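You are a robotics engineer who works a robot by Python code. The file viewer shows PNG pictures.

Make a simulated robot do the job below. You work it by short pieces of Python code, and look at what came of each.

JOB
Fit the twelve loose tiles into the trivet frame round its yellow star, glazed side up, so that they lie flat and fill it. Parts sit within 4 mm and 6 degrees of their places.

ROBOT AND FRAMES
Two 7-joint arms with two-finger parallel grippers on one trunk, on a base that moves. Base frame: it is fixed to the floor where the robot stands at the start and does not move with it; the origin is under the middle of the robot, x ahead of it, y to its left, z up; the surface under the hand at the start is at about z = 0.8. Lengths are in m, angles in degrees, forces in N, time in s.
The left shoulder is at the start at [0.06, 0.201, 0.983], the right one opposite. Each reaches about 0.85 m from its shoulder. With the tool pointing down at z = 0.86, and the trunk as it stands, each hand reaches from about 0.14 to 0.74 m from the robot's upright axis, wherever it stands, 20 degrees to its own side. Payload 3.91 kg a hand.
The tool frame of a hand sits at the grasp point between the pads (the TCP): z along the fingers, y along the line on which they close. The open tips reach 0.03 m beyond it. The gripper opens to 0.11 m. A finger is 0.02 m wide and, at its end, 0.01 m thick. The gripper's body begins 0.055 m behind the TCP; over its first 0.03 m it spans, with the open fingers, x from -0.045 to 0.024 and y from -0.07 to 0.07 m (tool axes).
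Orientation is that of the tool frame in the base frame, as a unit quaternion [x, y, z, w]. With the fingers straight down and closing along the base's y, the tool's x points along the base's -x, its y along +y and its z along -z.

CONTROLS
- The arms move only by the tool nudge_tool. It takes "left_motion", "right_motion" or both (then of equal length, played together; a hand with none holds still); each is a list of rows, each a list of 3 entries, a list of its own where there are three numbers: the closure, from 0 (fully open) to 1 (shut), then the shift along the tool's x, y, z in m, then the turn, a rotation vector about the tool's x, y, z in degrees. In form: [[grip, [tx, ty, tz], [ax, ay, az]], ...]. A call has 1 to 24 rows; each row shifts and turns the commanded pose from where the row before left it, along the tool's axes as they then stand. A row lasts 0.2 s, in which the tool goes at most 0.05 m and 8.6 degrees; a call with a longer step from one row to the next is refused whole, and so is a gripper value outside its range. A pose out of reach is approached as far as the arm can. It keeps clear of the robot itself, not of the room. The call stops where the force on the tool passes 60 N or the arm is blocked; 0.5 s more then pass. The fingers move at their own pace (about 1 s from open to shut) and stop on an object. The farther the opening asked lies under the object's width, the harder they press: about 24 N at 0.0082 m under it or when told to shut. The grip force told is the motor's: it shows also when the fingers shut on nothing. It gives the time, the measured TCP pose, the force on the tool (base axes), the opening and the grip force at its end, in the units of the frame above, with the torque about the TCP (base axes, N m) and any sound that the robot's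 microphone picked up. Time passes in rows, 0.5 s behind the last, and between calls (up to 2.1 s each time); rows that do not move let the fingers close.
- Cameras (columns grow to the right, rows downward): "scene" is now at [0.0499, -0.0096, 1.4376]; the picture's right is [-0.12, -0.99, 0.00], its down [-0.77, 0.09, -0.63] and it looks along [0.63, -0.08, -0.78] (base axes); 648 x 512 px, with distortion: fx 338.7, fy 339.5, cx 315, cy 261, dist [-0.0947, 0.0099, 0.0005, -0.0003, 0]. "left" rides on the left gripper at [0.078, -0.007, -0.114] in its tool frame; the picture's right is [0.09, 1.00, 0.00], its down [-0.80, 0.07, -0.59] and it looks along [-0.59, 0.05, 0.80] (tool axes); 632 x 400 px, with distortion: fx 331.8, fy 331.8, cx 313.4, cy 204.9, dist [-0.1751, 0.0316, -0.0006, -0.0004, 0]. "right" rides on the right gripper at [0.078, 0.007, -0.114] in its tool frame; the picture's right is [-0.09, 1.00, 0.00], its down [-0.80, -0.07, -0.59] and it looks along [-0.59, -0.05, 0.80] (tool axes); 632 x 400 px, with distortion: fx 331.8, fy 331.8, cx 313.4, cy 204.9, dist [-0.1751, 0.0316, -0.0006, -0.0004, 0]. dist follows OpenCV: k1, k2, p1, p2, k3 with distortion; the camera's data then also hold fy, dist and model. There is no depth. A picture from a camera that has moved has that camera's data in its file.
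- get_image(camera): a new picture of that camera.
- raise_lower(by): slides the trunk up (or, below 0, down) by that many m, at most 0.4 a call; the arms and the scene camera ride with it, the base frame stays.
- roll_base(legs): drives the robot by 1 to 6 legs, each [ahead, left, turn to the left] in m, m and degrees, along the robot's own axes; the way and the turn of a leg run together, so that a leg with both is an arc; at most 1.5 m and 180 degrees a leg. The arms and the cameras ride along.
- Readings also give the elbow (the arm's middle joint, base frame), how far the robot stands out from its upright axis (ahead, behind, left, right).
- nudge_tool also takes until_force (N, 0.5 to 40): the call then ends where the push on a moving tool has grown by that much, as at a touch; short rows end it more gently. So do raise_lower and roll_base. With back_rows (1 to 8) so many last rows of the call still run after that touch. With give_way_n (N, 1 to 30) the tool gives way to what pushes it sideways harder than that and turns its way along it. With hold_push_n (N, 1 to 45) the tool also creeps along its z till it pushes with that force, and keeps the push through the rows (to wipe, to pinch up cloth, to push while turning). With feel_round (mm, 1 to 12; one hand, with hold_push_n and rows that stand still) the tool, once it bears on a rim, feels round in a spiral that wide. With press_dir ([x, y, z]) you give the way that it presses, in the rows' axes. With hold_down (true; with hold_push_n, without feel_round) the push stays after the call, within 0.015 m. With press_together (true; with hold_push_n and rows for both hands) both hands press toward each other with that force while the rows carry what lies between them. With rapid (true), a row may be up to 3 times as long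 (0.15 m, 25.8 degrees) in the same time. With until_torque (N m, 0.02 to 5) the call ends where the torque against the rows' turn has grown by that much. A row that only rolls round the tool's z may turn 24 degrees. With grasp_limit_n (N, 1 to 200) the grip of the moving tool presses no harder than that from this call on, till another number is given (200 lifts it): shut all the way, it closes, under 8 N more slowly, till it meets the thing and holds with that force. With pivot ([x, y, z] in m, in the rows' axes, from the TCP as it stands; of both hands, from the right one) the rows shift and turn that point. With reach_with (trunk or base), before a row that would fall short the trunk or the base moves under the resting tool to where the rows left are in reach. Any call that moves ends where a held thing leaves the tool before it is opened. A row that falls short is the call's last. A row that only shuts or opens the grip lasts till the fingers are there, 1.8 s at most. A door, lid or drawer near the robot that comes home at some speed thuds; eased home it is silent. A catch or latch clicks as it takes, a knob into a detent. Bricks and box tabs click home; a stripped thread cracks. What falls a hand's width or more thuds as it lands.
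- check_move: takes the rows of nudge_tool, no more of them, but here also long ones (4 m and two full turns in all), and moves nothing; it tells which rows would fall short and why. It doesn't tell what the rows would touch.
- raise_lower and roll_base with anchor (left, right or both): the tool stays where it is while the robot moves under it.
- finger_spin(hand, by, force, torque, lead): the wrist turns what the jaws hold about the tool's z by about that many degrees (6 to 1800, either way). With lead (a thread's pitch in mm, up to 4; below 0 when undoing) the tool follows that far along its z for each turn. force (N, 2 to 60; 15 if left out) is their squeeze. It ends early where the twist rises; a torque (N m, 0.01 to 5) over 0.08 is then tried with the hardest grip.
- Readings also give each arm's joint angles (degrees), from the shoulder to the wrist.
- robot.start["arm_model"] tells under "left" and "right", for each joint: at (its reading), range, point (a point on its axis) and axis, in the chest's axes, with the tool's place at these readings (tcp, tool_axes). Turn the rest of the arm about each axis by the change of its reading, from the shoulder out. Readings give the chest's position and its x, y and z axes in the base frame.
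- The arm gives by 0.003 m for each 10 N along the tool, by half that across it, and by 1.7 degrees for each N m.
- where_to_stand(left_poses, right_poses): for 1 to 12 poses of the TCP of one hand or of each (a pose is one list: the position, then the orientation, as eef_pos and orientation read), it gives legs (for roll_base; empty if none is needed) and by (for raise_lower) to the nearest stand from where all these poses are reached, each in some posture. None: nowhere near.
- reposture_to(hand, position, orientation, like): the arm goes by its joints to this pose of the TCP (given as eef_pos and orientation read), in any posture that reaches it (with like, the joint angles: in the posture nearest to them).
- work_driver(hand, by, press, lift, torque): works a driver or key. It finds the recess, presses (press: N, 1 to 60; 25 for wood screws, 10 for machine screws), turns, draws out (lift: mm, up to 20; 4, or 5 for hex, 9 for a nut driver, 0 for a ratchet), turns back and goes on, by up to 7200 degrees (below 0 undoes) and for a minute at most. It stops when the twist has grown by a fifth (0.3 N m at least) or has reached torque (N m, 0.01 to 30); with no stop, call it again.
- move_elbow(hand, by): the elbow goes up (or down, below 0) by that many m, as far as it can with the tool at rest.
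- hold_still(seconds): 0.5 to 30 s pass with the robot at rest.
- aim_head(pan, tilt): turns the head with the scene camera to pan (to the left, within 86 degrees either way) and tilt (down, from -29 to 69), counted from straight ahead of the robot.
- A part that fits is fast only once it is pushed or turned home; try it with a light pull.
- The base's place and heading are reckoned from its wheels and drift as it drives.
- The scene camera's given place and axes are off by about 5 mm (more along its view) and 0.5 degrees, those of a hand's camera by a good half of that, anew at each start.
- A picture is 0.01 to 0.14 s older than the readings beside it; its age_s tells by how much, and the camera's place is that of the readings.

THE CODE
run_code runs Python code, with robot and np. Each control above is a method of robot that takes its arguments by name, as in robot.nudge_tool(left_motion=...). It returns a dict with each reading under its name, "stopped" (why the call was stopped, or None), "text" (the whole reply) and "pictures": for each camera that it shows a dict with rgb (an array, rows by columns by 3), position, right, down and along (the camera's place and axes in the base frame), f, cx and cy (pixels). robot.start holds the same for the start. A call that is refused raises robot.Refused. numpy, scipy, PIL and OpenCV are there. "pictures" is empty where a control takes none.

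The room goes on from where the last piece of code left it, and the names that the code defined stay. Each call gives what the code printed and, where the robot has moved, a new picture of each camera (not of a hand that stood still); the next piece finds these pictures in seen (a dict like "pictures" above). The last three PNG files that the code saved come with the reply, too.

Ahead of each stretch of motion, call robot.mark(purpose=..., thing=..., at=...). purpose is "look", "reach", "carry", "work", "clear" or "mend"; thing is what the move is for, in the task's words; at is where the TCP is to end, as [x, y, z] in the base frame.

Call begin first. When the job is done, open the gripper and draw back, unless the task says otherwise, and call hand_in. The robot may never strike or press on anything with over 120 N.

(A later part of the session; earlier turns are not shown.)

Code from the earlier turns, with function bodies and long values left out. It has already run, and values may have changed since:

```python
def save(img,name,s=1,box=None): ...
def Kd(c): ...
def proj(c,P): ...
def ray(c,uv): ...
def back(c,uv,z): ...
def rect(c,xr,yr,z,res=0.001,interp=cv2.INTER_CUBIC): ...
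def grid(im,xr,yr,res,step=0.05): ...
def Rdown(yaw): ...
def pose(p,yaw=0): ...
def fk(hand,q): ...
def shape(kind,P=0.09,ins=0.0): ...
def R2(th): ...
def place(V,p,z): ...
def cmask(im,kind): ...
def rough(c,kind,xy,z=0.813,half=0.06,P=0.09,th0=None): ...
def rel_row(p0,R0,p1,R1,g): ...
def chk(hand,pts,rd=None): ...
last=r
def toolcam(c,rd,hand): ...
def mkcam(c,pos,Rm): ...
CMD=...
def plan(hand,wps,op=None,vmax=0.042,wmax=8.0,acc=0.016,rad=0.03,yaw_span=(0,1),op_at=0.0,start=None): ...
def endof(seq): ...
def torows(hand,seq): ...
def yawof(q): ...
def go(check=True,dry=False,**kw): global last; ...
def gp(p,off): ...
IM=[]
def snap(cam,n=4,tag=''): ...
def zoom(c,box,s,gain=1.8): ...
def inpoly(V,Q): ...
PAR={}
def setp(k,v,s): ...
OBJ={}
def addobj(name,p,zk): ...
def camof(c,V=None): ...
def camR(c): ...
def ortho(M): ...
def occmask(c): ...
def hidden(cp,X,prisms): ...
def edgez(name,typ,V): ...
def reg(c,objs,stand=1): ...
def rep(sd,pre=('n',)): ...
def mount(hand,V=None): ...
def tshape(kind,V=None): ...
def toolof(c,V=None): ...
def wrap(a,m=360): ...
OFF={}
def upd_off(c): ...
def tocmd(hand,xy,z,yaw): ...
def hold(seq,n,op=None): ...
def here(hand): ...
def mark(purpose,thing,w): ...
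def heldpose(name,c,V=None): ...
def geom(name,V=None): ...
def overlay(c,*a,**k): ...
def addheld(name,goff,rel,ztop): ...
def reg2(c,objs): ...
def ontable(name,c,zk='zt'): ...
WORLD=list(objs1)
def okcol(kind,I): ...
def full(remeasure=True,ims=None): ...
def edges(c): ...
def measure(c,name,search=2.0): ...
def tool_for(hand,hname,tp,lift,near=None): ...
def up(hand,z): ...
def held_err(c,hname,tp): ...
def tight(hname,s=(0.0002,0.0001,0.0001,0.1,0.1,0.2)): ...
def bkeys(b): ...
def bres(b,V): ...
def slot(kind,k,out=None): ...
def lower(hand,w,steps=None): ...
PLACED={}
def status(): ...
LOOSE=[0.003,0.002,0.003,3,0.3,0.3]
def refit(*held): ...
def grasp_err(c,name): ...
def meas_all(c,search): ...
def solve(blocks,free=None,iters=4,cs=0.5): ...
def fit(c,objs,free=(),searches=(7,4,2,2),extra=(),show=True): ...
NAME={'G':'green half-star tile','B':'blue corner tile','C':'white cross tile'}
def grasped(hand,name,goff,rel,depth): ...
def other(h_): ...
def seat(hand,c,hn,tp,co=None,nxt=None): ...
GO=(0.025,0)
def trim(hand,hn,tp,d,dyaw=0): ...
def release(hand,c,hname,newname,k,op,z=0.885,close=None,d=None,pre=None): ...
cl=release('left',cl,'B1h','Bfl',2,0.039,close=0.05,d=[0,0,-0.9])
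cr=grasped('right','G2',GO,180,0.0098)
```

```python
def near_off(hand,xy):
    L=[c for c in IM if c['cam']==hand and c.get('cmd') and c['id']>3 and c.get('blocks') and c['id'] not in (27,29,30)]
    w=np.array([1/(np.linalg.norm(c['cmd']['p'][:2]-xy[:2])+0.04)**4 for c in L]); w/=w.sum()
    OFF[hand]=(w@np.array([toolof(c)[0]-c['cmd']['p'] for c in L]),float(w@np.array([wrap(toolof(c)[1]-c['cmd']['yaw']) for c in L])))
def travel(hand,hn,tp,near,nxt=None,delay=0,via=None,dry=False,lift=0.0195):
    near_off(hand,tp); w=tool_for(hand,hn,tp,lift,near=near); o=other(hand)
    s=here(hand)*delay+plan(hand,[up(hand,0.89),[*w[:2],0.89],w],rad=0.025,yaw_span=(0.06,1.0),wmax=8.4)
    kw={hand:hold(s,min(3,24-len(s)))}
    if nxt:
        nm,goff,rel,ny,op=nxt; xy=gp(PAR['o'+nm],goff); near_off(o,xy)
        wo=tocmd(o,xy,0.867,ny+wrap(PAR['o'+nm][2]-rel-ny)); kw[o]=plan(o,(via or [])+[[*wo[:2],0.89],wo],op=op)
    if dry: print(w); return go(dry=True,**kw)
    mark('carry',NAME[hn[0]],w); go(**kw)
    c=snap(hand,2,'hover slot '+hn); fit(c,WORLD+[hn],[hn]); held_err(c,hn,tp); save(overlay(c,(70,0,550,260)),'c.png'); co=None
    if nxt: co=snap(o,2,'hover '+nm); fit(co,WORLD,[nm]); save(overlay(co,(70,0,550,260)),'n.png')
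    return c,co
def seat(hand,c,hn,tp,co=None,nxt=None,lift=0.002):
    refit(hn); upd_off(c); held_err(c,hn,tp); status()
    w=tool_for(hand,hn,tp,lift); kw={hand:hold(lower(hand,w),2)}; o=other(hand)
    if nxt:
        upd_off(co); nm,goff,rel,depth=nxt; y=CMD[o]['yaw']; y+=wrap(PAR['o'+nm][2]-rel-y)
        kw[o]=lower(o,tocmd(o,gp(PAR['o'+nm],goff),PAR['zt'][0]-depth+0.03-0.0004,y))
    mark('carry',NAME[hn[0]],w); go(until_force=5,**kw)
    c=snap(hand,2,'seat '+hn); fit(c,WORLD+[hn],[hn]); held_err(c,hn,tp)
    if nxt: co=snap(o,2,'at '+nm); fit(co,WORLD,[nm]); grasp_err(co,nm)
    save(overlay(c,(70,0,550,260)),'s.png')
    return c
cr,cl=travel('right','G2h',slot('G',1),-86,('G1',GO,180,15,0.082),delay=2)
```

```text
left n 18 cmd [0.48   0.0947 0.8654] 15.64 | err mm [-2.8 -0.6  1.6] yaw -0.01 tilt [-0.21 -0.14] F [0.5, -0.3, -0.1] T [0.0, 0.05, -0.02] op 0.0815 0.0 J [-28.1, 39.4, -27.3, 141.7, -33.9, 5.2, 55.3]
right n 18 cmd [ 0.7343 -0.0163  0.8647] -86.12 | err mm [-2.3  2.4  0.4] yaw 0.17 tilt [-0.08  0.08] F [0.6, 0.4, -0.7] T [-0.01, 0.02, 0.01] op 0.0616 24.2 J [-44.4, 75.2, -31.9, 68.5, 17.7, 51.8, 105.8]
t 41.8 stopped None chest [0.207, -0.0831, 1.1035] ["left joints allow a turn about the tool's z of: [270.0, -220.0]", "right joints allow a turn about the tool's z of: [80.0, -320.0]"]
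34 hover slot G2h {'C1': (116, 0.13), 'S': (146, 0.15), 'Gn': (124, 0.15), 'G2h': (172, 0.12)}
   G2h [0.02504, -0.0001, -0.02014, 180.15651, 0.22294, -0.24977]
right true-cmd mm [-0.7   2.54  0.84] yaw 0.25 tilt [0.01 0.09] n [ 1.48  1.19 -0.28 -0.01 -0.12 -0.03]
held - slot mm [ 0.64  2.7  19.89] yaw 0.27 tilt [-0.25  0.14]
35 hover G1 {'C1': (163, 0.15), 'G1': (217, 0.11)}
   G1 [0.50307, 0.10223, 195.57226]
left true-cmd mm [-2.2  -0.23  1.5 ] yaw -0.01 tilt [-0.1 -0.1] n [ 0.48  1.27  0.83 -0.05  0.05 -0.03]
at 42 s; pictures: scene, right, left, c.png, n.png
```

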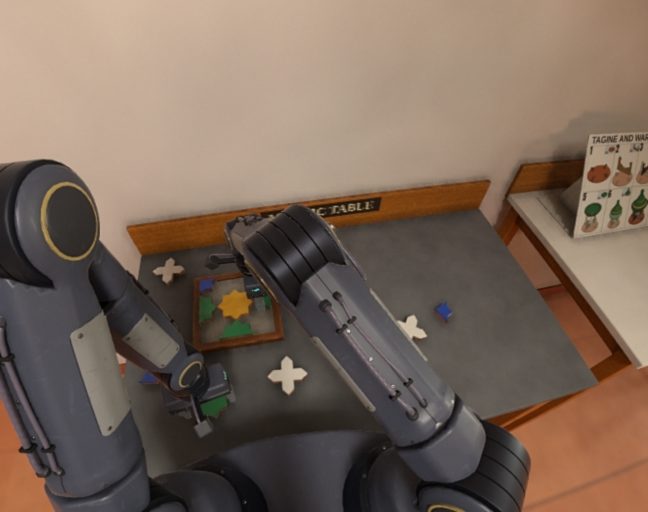

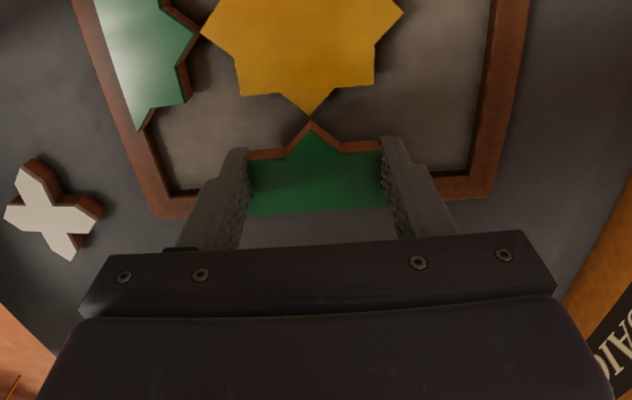

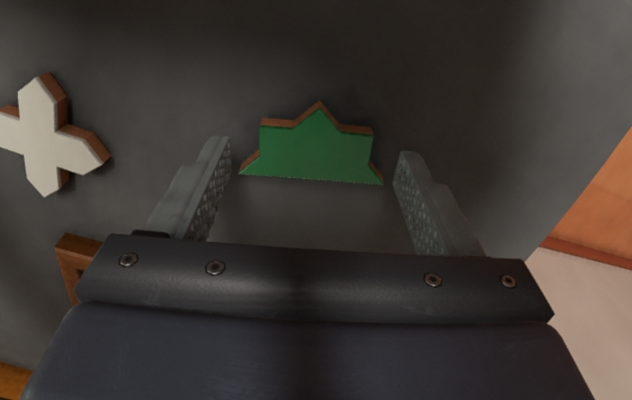

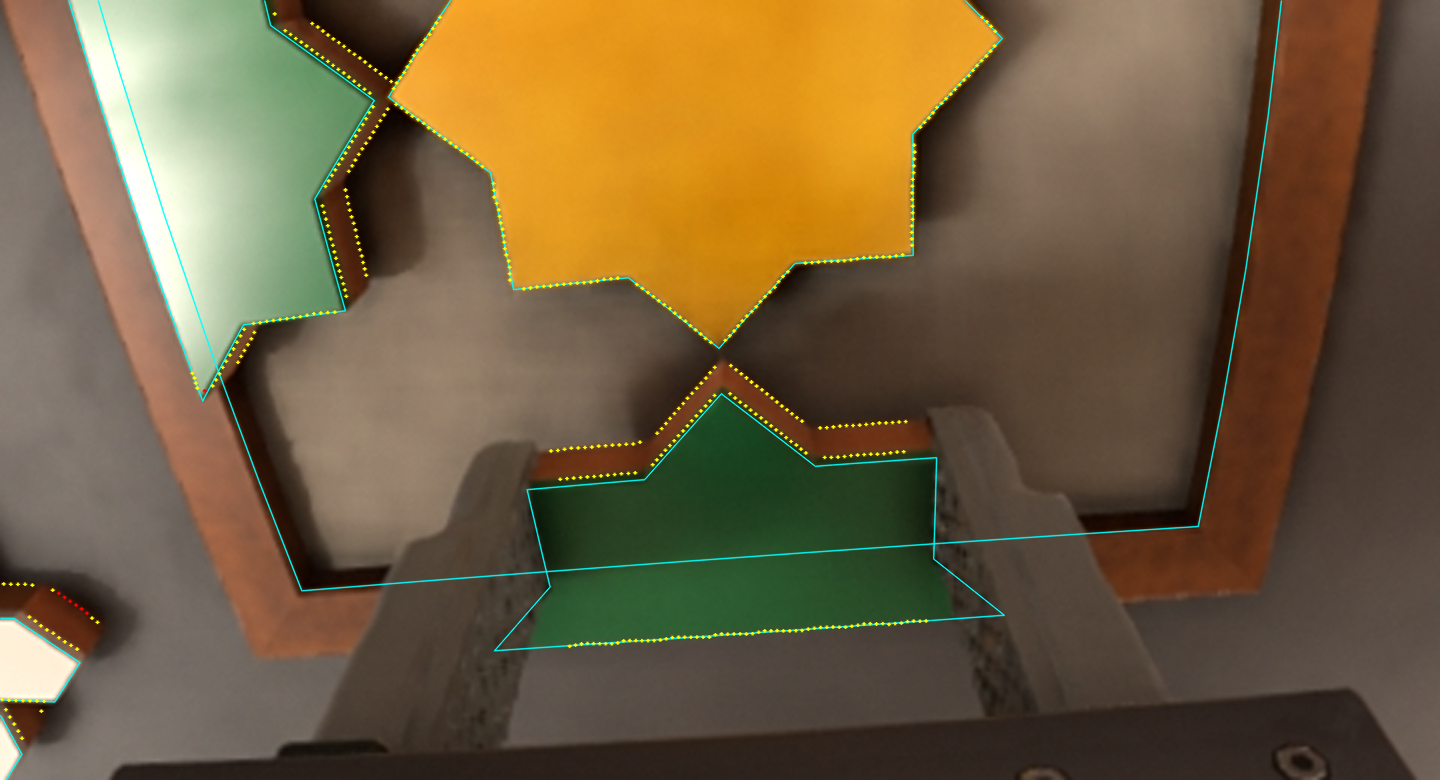

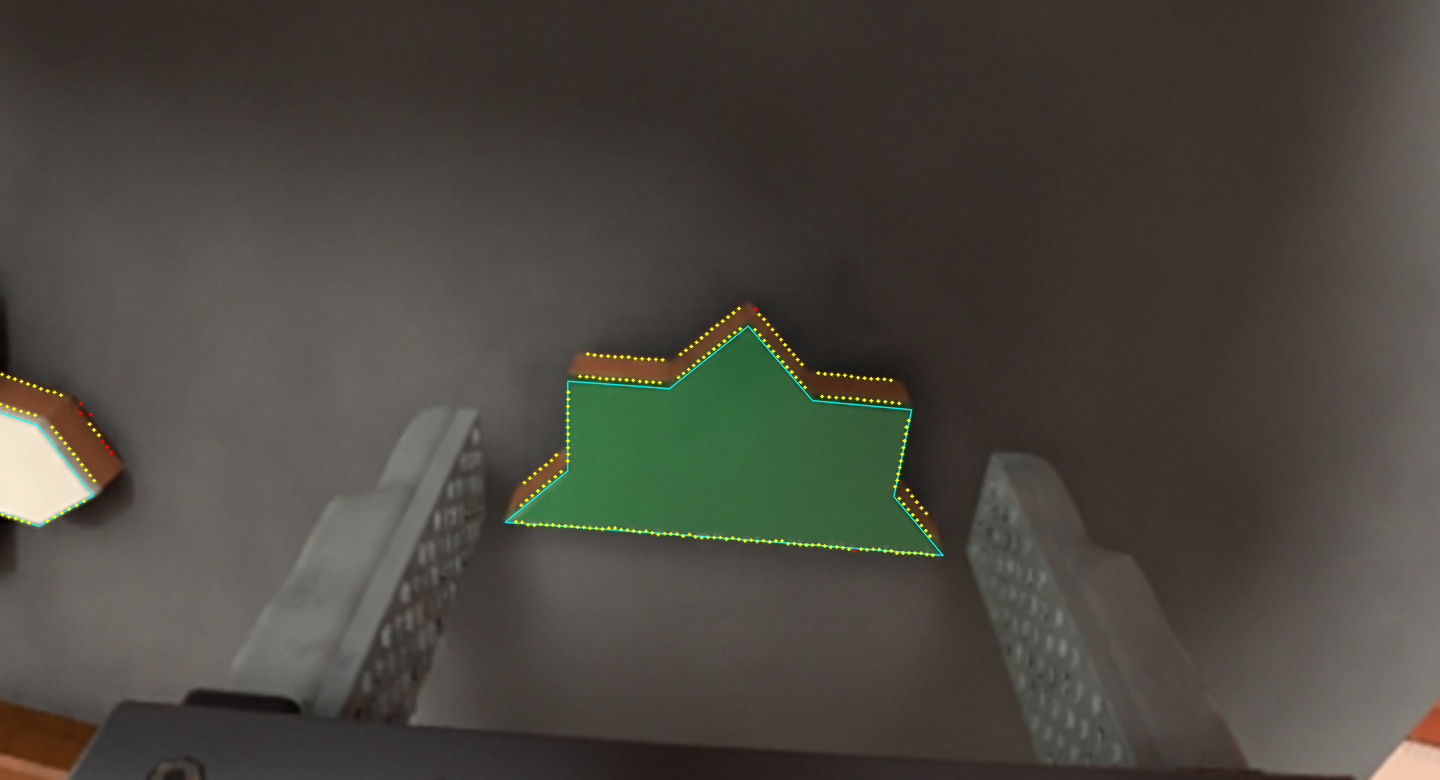

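```python
cr=seat('right',cr,'G2h',slot('G',1,0.0001),cl,('G1',GO,180,0.0095))
held_err(cr,'G2h',slot('G',1))
```

```text
{'P': [89.76], 'ins': [0.52, 0.55], 'fr': [90.68, 9.04], 'zs': [825.57], 'zt': [813.64], 'th': [12.96]}
G2h [ 25.04  -0.07 -20.18 180.19   0.29  -0.25]
right true-cmd mm [-0.83  2.55  0.86] yaw 0.26 tilt [0.01 0.11] n [ 1.33  1.16 -0.22  0.01 -0.12 -0.02]
held - slot mm [ 0.57  2.32 19.76] yaw 0.31 tilt [-0.31  0.11]
Gn err in slot axes mm [-0.73 -0.04] yaw -0.11
Gl err in slot axes mm [-0.85  0.29] yaw -0.07
Bfl err in slot axes mm [-0.36 -0.45] yaw -0.19
left true-cmd mm [-2.28 -0.24  1.52] yaw 0.01 tilt [-0.09 -0.1 ] n [ 0.39  1.25  0.84 -0.06  0.04 -0.01]
left n 11 cmd [0.4812 0.0957 0.8322] 15.58 | err mm [-1.5  1.2  1.8] yaw 0.05 tilt [-0.21 -0.14] F [0.2, -0.5, -0.2] T [0.03, 0.02, -0.01] op 0.0815 0.0 J [-27.2, 49.1, -29.1, 139.9, -33.2, -3.2, 55.2]
right n 11 cmd [ 0.7339 -0.0186  0.8469] -86.43 | err mm [-2.5  2.9 -1.2] yaw -0.08 tilt [-0.17  0.16] F [0.3, -0.7, -0.5] T [0.02, 0.0, -0.01] op 0.0616 24.3 J [-43.6, 77.0, -31.5, 68.3, 18.1, 50.1, 105.9]
t 44.3 stopped None chest [0.2072, -0.0832, 1.1035] ["left joints allow a turn about the tool's z of: [120.0, -230.0]", "right joints allow a turn about the tool's z of: [80.0, -320.0]"]
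36 seat G2h {'C1': (113, 0.16), 'S': (168, 0.15), 'Gn': (137, 0.17), 'G2h': (164, 0.11)}
   G2h [0.02513, -7e-05, -0.02018, 180.19673, 0.28829, -0.22]
right true-cmd mm [-0.86  3.19  0.72] yaw 0.12 tilt [-0.05  0.04] n [ 1.4   0.65  1.32  0.04 -0.1   0.07]
held - slot mm [-0.11  0.56  1.84] yaw -0.14 tilt [-0.26  0.16]
37 at G1 {'C1': (120, 0.16), 'G1': (253, 0.09)}
   G1 [0.50296, 0.10219, 195.55749]
left true-cmd mm [-1.33 -0.34  2.3 ] yaw 0.14 tilt [-0.13  0.02] n [ 0.55 -0.3  -0.32  0.06  0.08  0.1 ]
tcp in tile mm [24.1   0.36] yaw -179.84 depth 9.11
held - slot mm [-0.03  0.98  1.84] yaw -0.15 tilt [-0.26  0.16]
at 44 s; pictures: scene, right, left, s.png
```

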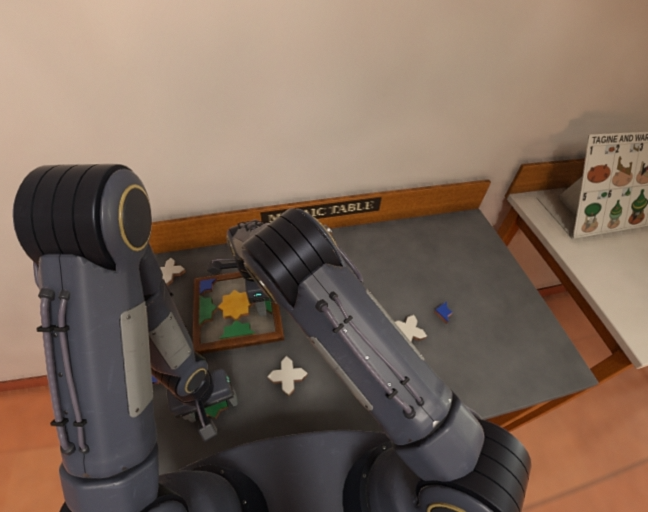

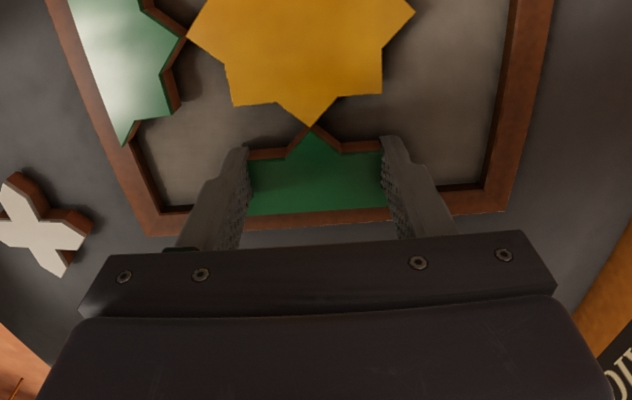

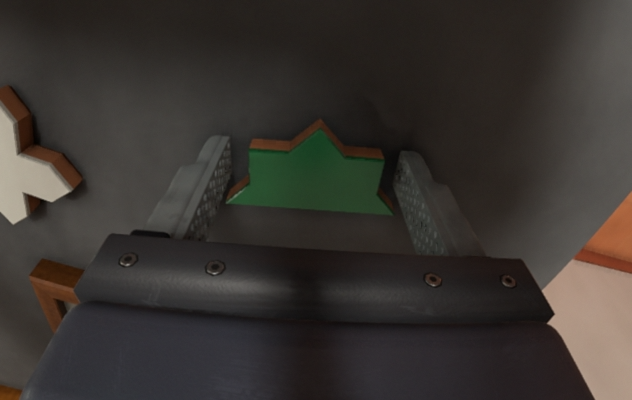

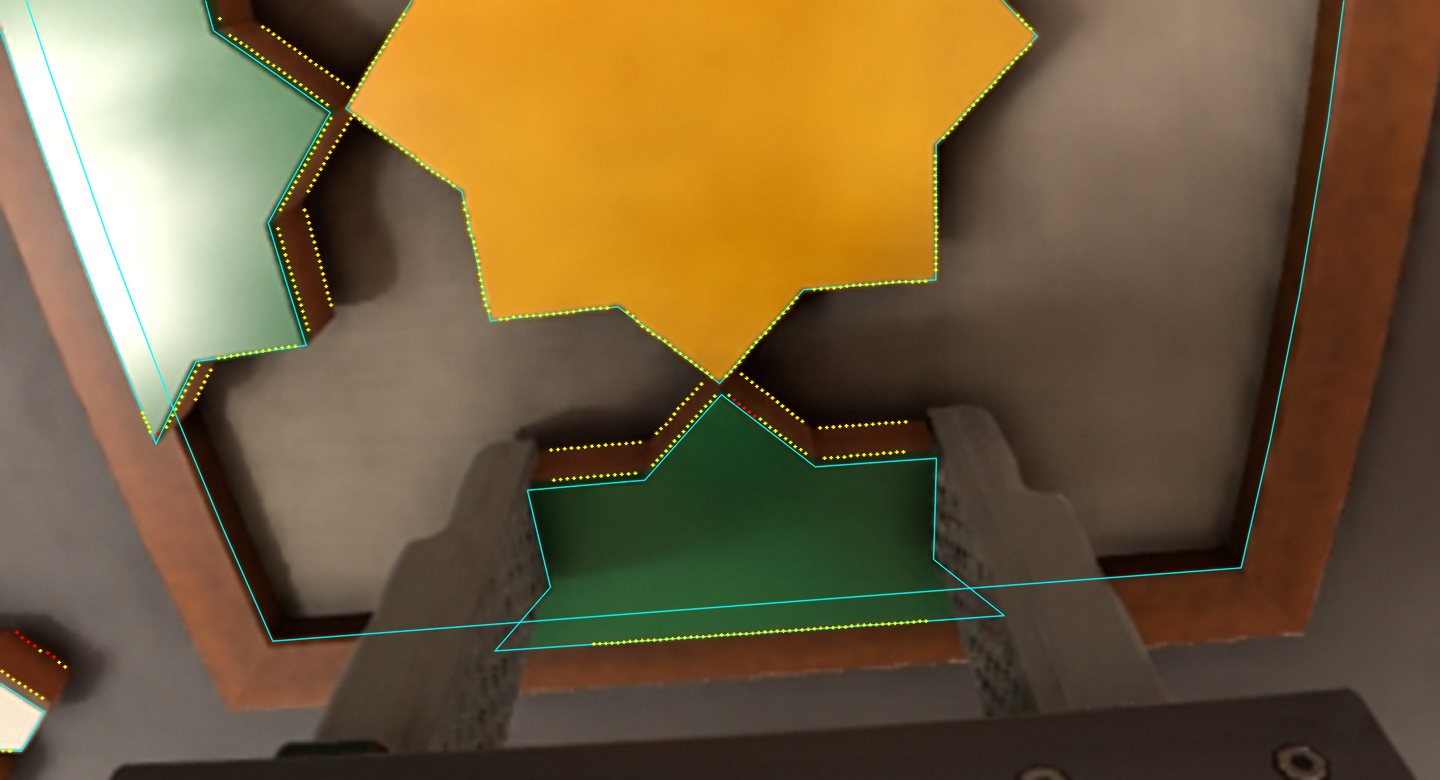

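```python
def herr(c,hn,tp):
    p,R=heldpose(hn,c); y=np.degrees(np.arctan2(R[1,0],R[0,0]))
    return np.array([*(p[:2]-tp[:2])*1e3,(p[2]-PAR['zs'][0])*1e3,wrap(y-tp[2],90 if hn[0]=='C' else 360)])
def setdown(hand,c,hn,tp,lift=0.4):
    e=herr(c,hn,tp); c=trim(hand,hn,tp,[-e[0],-e[1],lift-e[2]],-e[3]); e=herr(c,hn,tp)
    return c,(np.abs(e[:2]).max()<0.45 and abs(e[3])<0.5 and e[2]<lift+1.0)
OUT=0.0006
cr,ok=setdown('right',cr,'G2h',slot('G',1)); print(ok)
if ok:
    cr=release('right',cr,'G2h','Gr',1,0.071,close=0.05)
    cl=grasped('left','G1',GO,180,0.0091)
```

```text
right n 3 cmd [ 0.7339 -0.0197  0.8454] -86.28 | err mm [-1.7  2.1 -1.7] yaw 0.01 tilt [-0.16 -0.01] F [0.2, 1.4, -0.6] T [0.01, 0.01, -0.02] op 0.0616 24.2 J [-43.3, 77.1, -31.4, 68.3, 18.1, 49.9, 105.7]
t 45.2 stopped None chest [0.2071, -0.0831, 1.1035] ["right joints allow a turn about the tool's z of: [80.0, -320.0]"]
38 trim G2h {'C1': (107, 0.16), 'S': (165, 0.13), 'Gn': (132, 0.18), 'G2h': (174, 0.11)}
   G2h [0.02514, -6e-05, -0.02018, 180.19194, 0.28817, -0.1894]
right true-cmd mm [-0.38  2.75  0.2 ] yaw 0.02 tilt [-0.13  0.18] n [ 1.11  1.04  0.56  0.13 -0.19  0.06]
held - slot mm [ 0.48 -0.4  -0.19] yaw -0.1 tilt [-0.17 -0.01]
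False
at 45 s; pictures: scene
```

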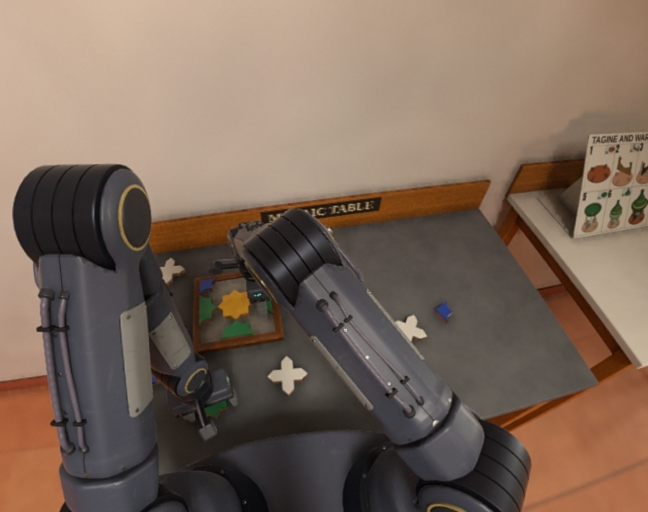

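```python
cr=release('right',cr,'G2h','Gr',1,0.071,close=0.05)
cl=grasped('left','G1',GO,180,0.0091)
print(PAR['oB3'],PAR['oB4'])
# B3 -> near-left (+52 deg); grip closing along the tile's y, tool yaw = theta-180
BO2=(0.025,0.0158)
travel('left','G1h',slot('G',2),4,('B3',BO2,180,42,0.05),delay=2,dry=True)
cl,cr=travel('left','G1h',slot('G',2),4,('B3',BO2,180,42,0.05),delay=2)
```

```text
left n 5 cmd [0.4812 0.0957 0.8322] 15.58 | err mm [-1.7  1.   2.3] yaw 0.05 tilt [-0.21 -0.14] F [-0.1, 0.4, 0.3] T [0.03, -0.02, 0.04] op 0.0619 23.6 J [-27.2, 48.9, -29.0, 139.9, -33.2, -3.0, 55.2]
right n 5 cmd [ 0.7339 -0.0197  0.885 ] -86.28 | err mm [-1.2  1.2  0.8] yaw 0.01 tilt [-0.24 -0.09] F [-0.3, 0.8, 0.1] T [0.02, 0.0, -0.02] op 0.0709 0.0 J [-45.0, 72.8, -32.5, 69.0, 17.2, 53.9, 106.1]
t 47.7 stopped None chest [0.2071, -0.0832, 1.1035] ["left joints allow a turn about the tool's z of: [110.0, -230.0]", "right joints allow a turn about the tool's z of: [80.0, -320.0]"]
39 after Gr {'C1': (112, 0.16), 'S': (117, 0.1), 'F': (14, 0.13), 'Gn': (103, 0.16), 'Gr': (203, 0.11)}
   Gr [0.73502, -0.04196, 93.93808]
right true-cmd mm [-0.16  2.47  1.39] yaw -0.02 tilt [-0.14 -0.01] n [ 0.7   1.65  0.14 -0.02 -0.05  0.06]
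Gn err in slot axes mm [-0.73 -0.04] yaw -0.11
Gl err in slot axes mm [-0.85  0.29] yaw -0.07
Bfl err in slot axes mm [-0.36 -0.45] yaw -0.19
Gr err in slot axes mm [-1.05 -0.41] yaw -0.1
40 grasp G1 {'C1': (124, 0.2), 'G1h': (177, 0.08)}
   G1h [0.0247, -8e-05, -0.02135, 180.04652, -0.06016, -0.14832]
left true-cmd mm [-1.52 -0.42  2.84] yaw 0.13 tilt [-0.2   0.01] n [1.28 0.05 0.5  0.12 0.12 0.09]
[  0.4846  -0.3449 222.2236] [  0.6576  -0.456  208.1891]
[np.float64(0.7937721285693073), np.float64(0.055089938323101266), np.float64(0.8652732690425142), np.float64(4.003595121504902)]
17 rows every row is in reach
left n 17 cmd [0.7938 0.0551 0.8653] 4.0 | err mm [-1.3 -0.6  2.3] yaw 0.24 tilt [-0.22 -0.12] F [0.6, -0.4, -0.8] T [-0.04, 0.03, 0.02] op 0.0619 24.5 J [-6.1, 61.8, -1.2, 70.4, -24.0, 52.4, 25.0]
right n 17 cmd [ 0.4786 -0.3749  0.866 ] 42.12 | err mm [-0.6 -0.4 -0.2] yaw 0.22 tilt [-0.19  0.17] F [-0.1, -0.3, 0.2] T [-0.01, 0.01, 0.01] op 0.0496 0.0 J [3.5, 28.2, -23.7, 138.8, -46.7, 9.9, -20.3]
t 51.5 stopped None chest [0.2072, -0.0842, 1.103] ["left joints allow a turn about the tool's z of: [210.0, -190.0]", "right joints allow a turn about the tool's z of: [310.0, -180.0]"]
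41 hover slot G1h {'C4': (77, 0.2), 'S': (140, 0.12), 'Gl': (185, 0.1), 'Bfl': (106, 0.08), 'Gr': (98, 0.14), 'G1h': (177, 0.08)}
   G1h [0.02467, -8e-05, -0.02137, 180.02002, -0.0423, -0.11431]
left true-cmd mm [-1.04 -1.36  1.79] yaw 0.11 tilt [ 0.02 -0.05] n [ 1.4  -0.52 -1.16 -0.17 -0.18 -0.04]
held - slot mm [-1.    0.45 20.13] yaw 0.1 tilt [-0.14  0.09]
42 hover B3 {'B3': (137, 0.11), 'B4': (75, 0.12)}
   B3 [0.48434, -0.3448, 222.61194]
right true-cmd mm [-1.82 -0.73  1.51] yaw 0.19 tilt [-0.2   0.05] n [-0.21  0.26  0.42 -0.03  0.07  0.01]
at 51 s; pictures: scene, right, left, a.png, c.png, n.png
```

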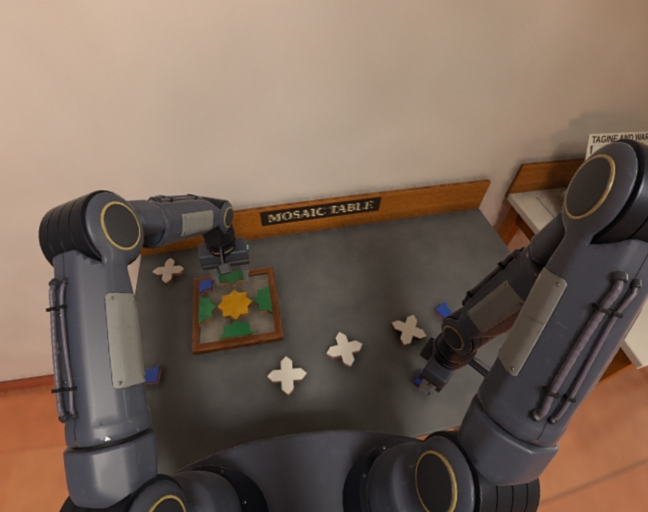

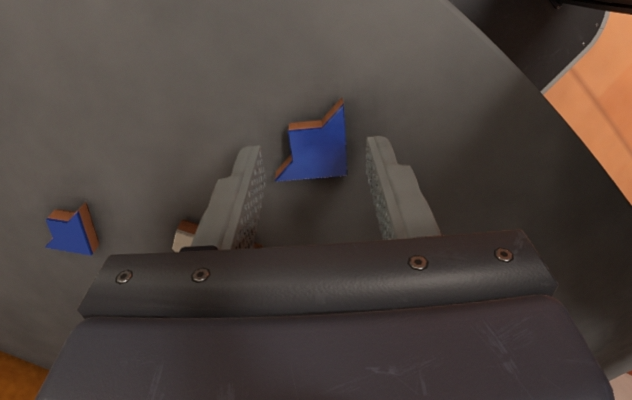

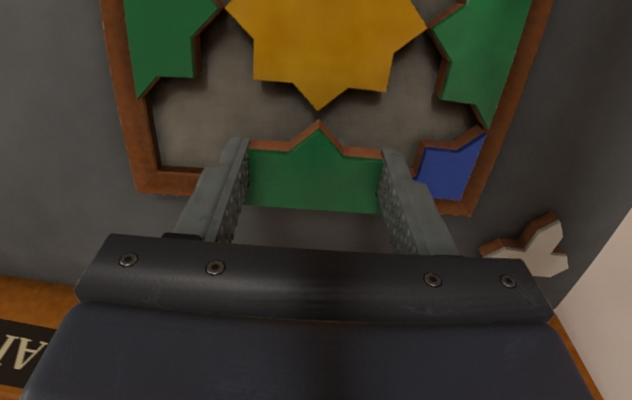

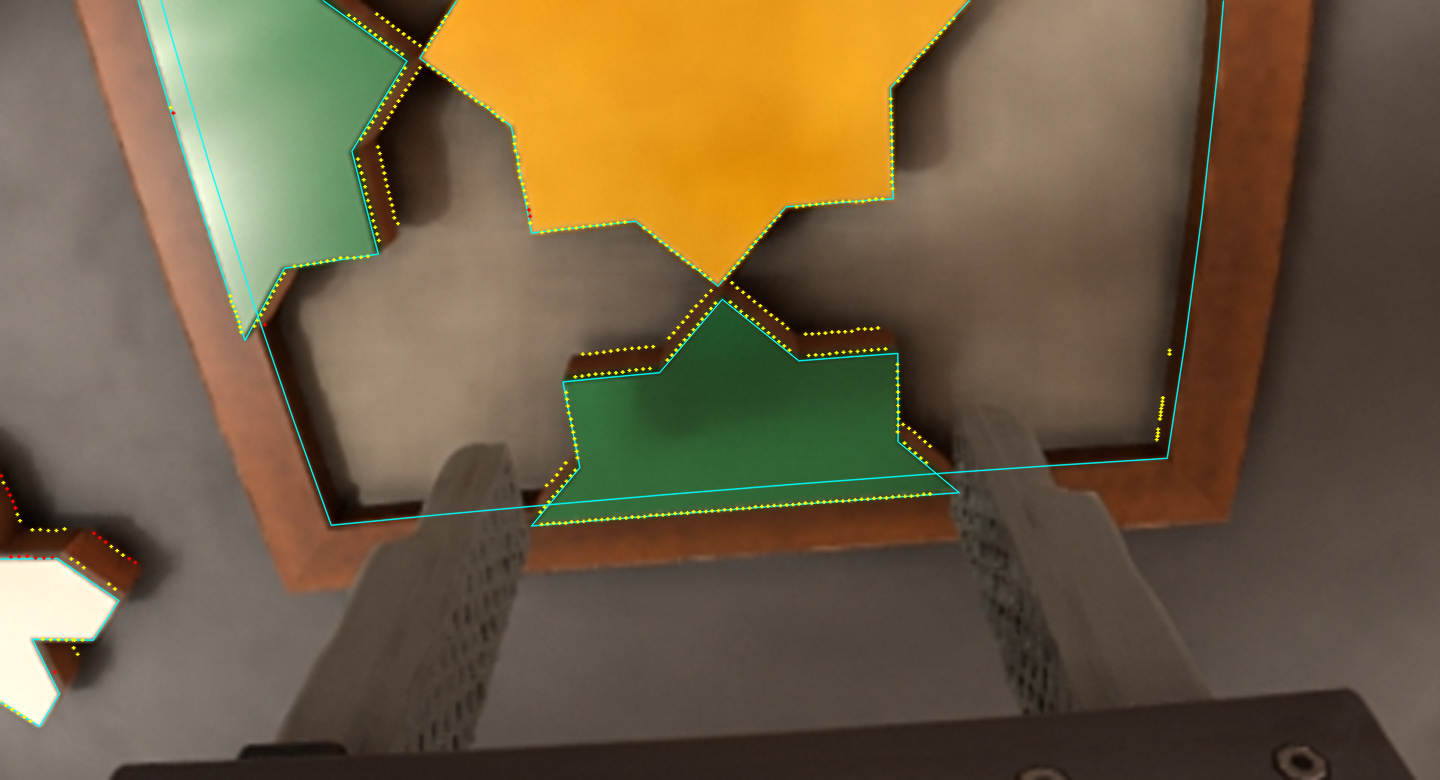

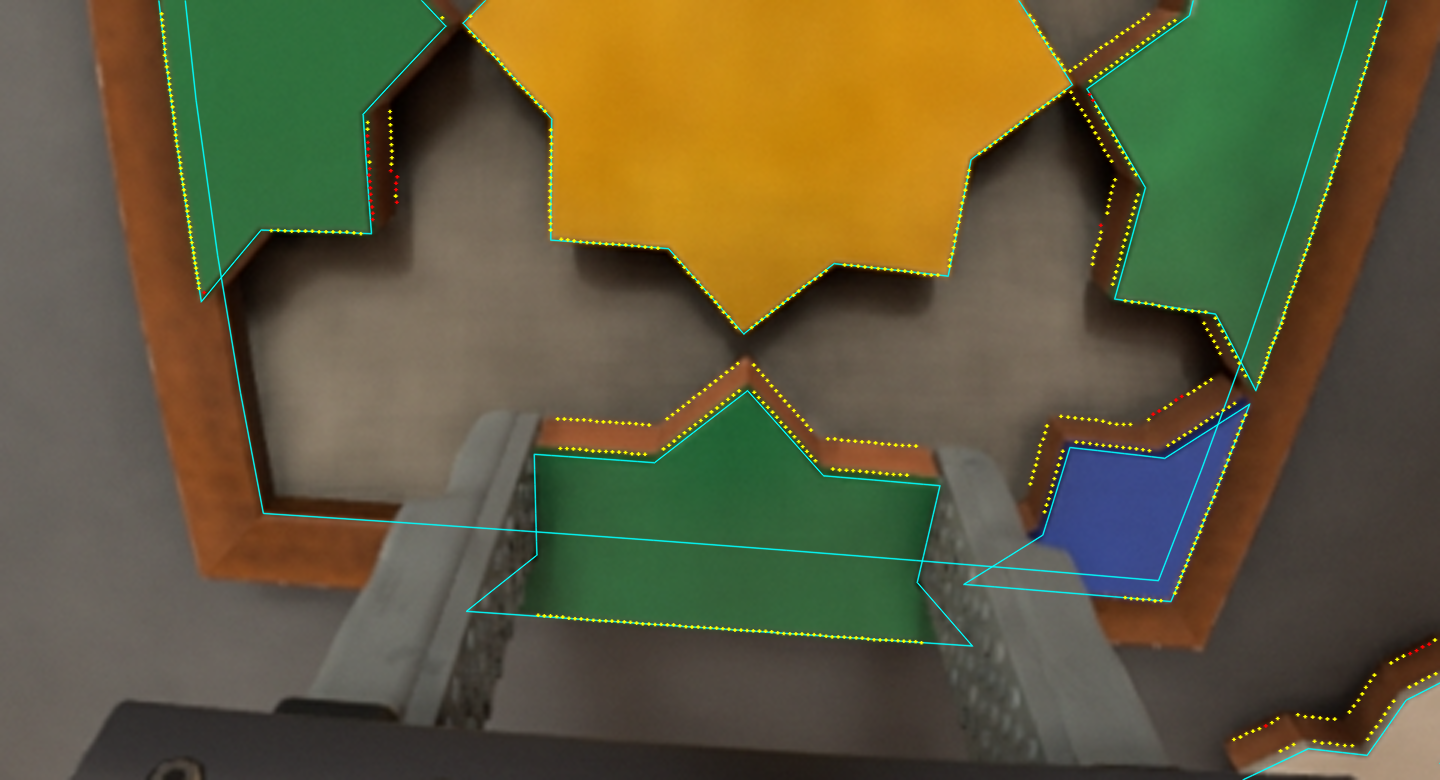

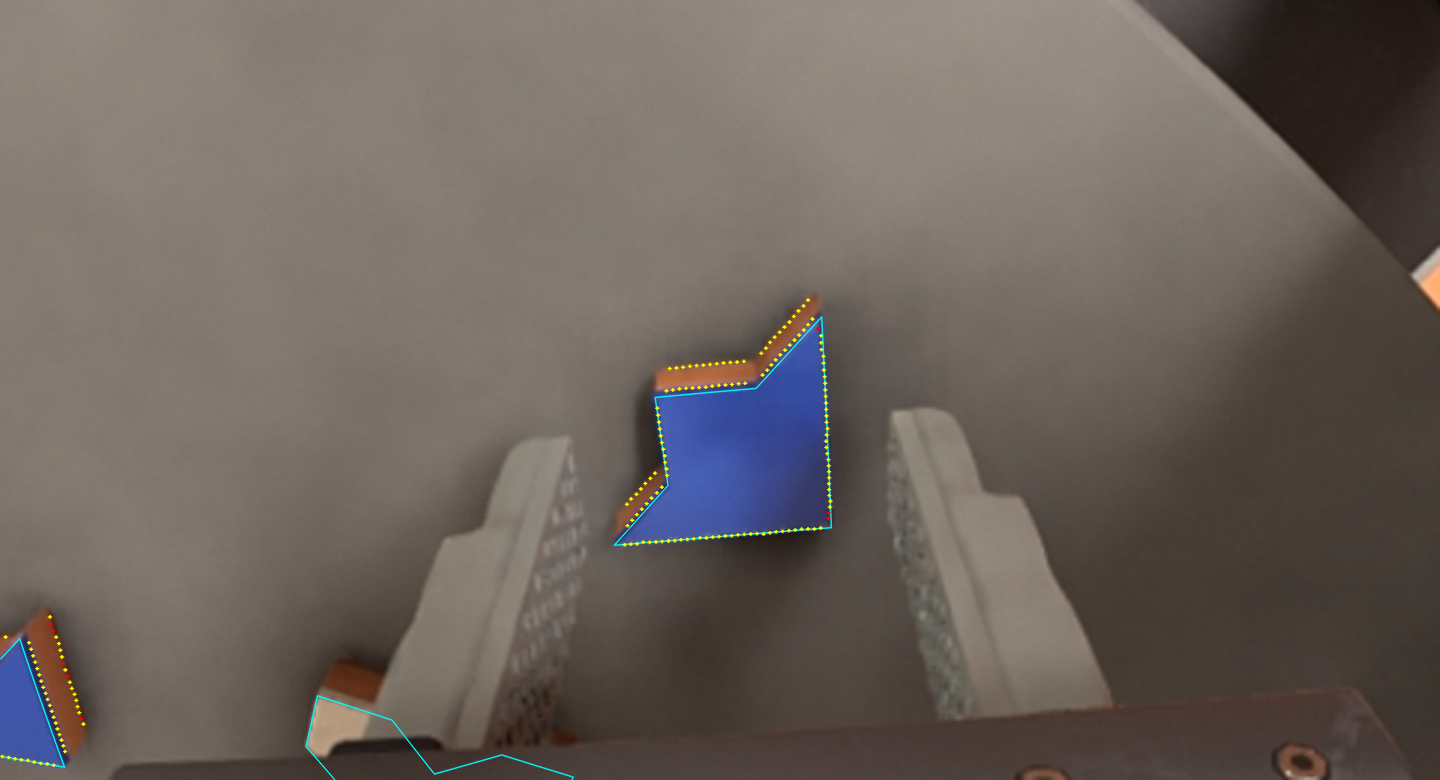

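```python
def good(c,hn,tp):
    e=herr(c,hn,tp); l=R2(-tp[2])@e[:2]; print('slot axes',l.round(2),e[2:].round(2))
    if hn[0]=='G': return -0.7<l[0]<0.45 and abs(l[1])<0.42 and abs(e[3])<0.5
    return (l>-0.7).all() and (l<0.45).all() and abs(e[3])<0.6
def finish(hand,c,hn,tp,newname,k,op,close):
    if last['stopped']: print('STOPPED'); return c,False
    e=herr(c,hn,tp); d=[0,0,0.4-e[2]] if e[2]>0.9 else None
    if e[2]>3: return c,False
    if not good(c,hn,tp):
        c=trim(hand,hn,tp,[-0.8*e[0],-0.8*e[1],min(0,0.7-e[2])],-0.7*e[3]); d=None
        if not good(c,hn,tp): return c,False
    return release(hand,c,hn,newname,k,op,close=close,d=d),True
cl=seat('left',cl,'G1h',slot('G',2,0.0004),cr,('B3',BO2,180,0.0068),lift=0.0015)
cl,ok=finish('left',cl,'G1h',slot('G',2),'Gf',2,0.071,0.018)
if ok: cr=grasped('right','B3',BO2,180,0.0068)
```

```text
{'P': [89.78], 'ins': [0.55, 0.58], 'fr': [90.66, 9.1], 'zs': [825.63], 'zt': [813.67], 'th': [12.92]}
G1h [ 24.74  -0.09 -21.41 180.02  -0.04  -0.16]
left true-cmd mm [-1.1  -1.38  1.76] yaw 0.12 tilt [ 0.02 -0.06] n [ 1.35 -0.55 -1.17 -0.17 -0.17 -0.04]
held - slot mm [-0.8   0.44 20.  ] yaw 0.11 tilt [-0.18  0.09]
Gn err in slot axes mm [-0.73 -0.04] yaw -0.15
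Gl err in slot axes mm [-0.8   0.29] yaw -0.07
Bfl err in slot axes mm [-0.29 -0.42] yaw -0.12
Gr err in slot axes mm [-0.97 -0.43] yaw -0.09
right true-cmd mm [-1.89 -0.77  1.46] yaw 0.17 tilt [-0.16  0.03] n [-0.37  0.27  0.34 -0.05  0.03 -0.  ]
left n 10 cmd [0.7946 0.0547 0.8468] 3.9 | err mm [-1.8 -2.   2.7] yaw 0.34 tilt [-0.22 -0.12] F [-1.2, 0.7, -0.7] T [0.05, 0.0, 0.02] op 0.0619 24.4 J [-5.7, 64.0, -1.5, 69.9, -24.2, 50.7, 25.1]
right n 10 cmd [ 0.4784 -0.3727  0.835 ] 42.48 | err mm [-1.5  1.   0.3] yaw 0.34 tilt [-0.19  0.17] F [1.0, -0.4, -1.1] T [-0.02, -0.03, 0.04] op 0.0496 0.0 J [-0.6, 38.1, -30.5, 137.8, -48.0, 0.1, -17.4]
t 54.0 stopped None chest [0.2073, -0.084, 1.1029] ["left joints allow a turn about the tool's z of: [210.0, -190.0]", "right joints allow a turn about the tool's z of: [360.0, -270.0]"]
43 seat G1h {'C4': (58, 0.16), 'S': (162, 0.12), 'Gl': (208, 0.11), 'Bfl': (108, 0.09), 'Gr': (163, 0.18), 'G1h': (173, 0.1)}
   G1h [0.02478, -9e-05, -0.02141, 180.01828, -0.04551, -0.16958]
left true-cmd mm [-1.43 -1.35  1.69] yaw 0.25 tilt [-0.04 -0.05] n [-0.46 -0.17 -0.16  0.03 -0.11 -0.13]
held - slot mm [-0.31  0.08  1.42] yaw 0.13 tilt [-0.13  0.08]
44 at B3 {'B3': (160, 0.09), 'B4': (79, 0.11)}
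   B3 [0.48419, -0.34487, 222.7165]
right true-cmd mm [-1.75 -0.54  2.19] yaw 0.23 tilt [-0.27 -0.01] n [-0.52  0.07  0.67 -0.09 -0.05 -0.01]
tcp in tile mm [24.73 15.72] yaw 179.98 depth 6.46
slot axes [ 0.46 -0.14] [1.42 0.12]
left n 3 cmd [0.7949 0.0546 0.8461] 3.81 | err mm [-0.7 -1.4  1.5] yaw 0.43 tilt [-0.22 -0.12] F [0.6, 0.0, 0.1] T [0.0, 0.03, 0.02] op 0.0619 23.8 J [-5.7, 64.1, -1.6, 69.8, -24.2, 50.6, 25.2]
t 54.6 stopped None chest [0.2074, -0.084, 1.1029] ["left joints allow a turn about the tool's z of: [210.0, -190.0]"]
45 trim G1h {'C4': (58, 0.14), 'S': (160, 0.11), 'Gl': (210, 0.09), 'Bfl': (108, 0.12), 'Gr': (165, 0.2), 'G1h': (171, 0.09)}
   G1h [0.02477, -9e-05, -0.02141, 180.02252, -0.0482, -0.15306]
left true-cmd mm [-1.76 -1.48  1.37] yaw 0.34 tilt [-0.04 -0.05] n [-0.02 -0.09  0.19 -0.02 -0.06 -0.16]
held - slot mm [-0.43 -0.12  0.37] yaw 0.13 tilt [-0.12  0.08]
slot axes [0.44 0.09] [0.37 0.13]
left n 5 cmd [0.7949 0.0546 0.885 ] 3.81 | err mm [-1.9 -0.6  2.2] yaw 0.43 tilt [-0.34 -0.01] F [0.4, -0.3, 0.0] T [0.03, -0.04, 0.02] op 0.0706 0.0 J [-6.8, 59.8, -1.1, 70.3, -23.4, 54.6, 24.6]
right n 5 cmd [ 0.4784 -0.3727  0.835 ] 42.48 | err mm [-1.8  1.2  0.6] yaw 0.34 tilt [-0.23  0.28] F [-0.6, -1.1, 1.9] T [0.01, 0.01, 0.01] op 0.03 24.2 J [-0.6, 38.1, -30.3, 137.9, -48.0, 0.3, -17.4]
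t 56.6 stopped None chest [0.2072, -0.084, 1.1029] ["left joints allow a turn about the tool's z of: [210.0, -190.0]", "right joints allow a turn about the tool's z of: [360.0, -270.0]"]
46 after Gf {'C4': (77, 0.18), 'S': (117, 0.1), 'Gl': (151, 0.11), 'Bfl': (86, 0.09), 'Gr': (83, 0.13), 'Gf': (199, 0.1)}
   Gf [0.81762, 0.05439, -175.87483]
left true-cmd mm [-1.43 -0.51  1.61] yaw 0.31 tilt [-0.1   0.03] n [-0.87 -0.53 -0.47 -0.03 -0.08  0.  ]
Gn err in slot axes mm [-0.73 -0.04] yaw -0.15
Gl err in slot axes mm [-0.8   0.29] yaw -0.07
Bfl err in slot axes mm [-0.29 -0.42] yaw -0.12
Gr err in slot axes mm [-0.97 -0.43] yaw -0.09
Gf err in slot axes mm [0.13 0.47] yaw 0.09
47 grasp B3 {'B4': (79, 0.12), 'B3h': (84, 0.17)}
   B3h [0.02549, 0.01546, -0.02409, 179.99609, -0.25184, -0.22062]
right true-cmd mm [-2.36 -0.34  2.77] yaw 0.23 tilt [-0.37  0.05] n [-0.82 -0.05  0.91 -0.04  0.    0.  ]
at 57 s; pictures: scene, right, left, s.png, a.png
```

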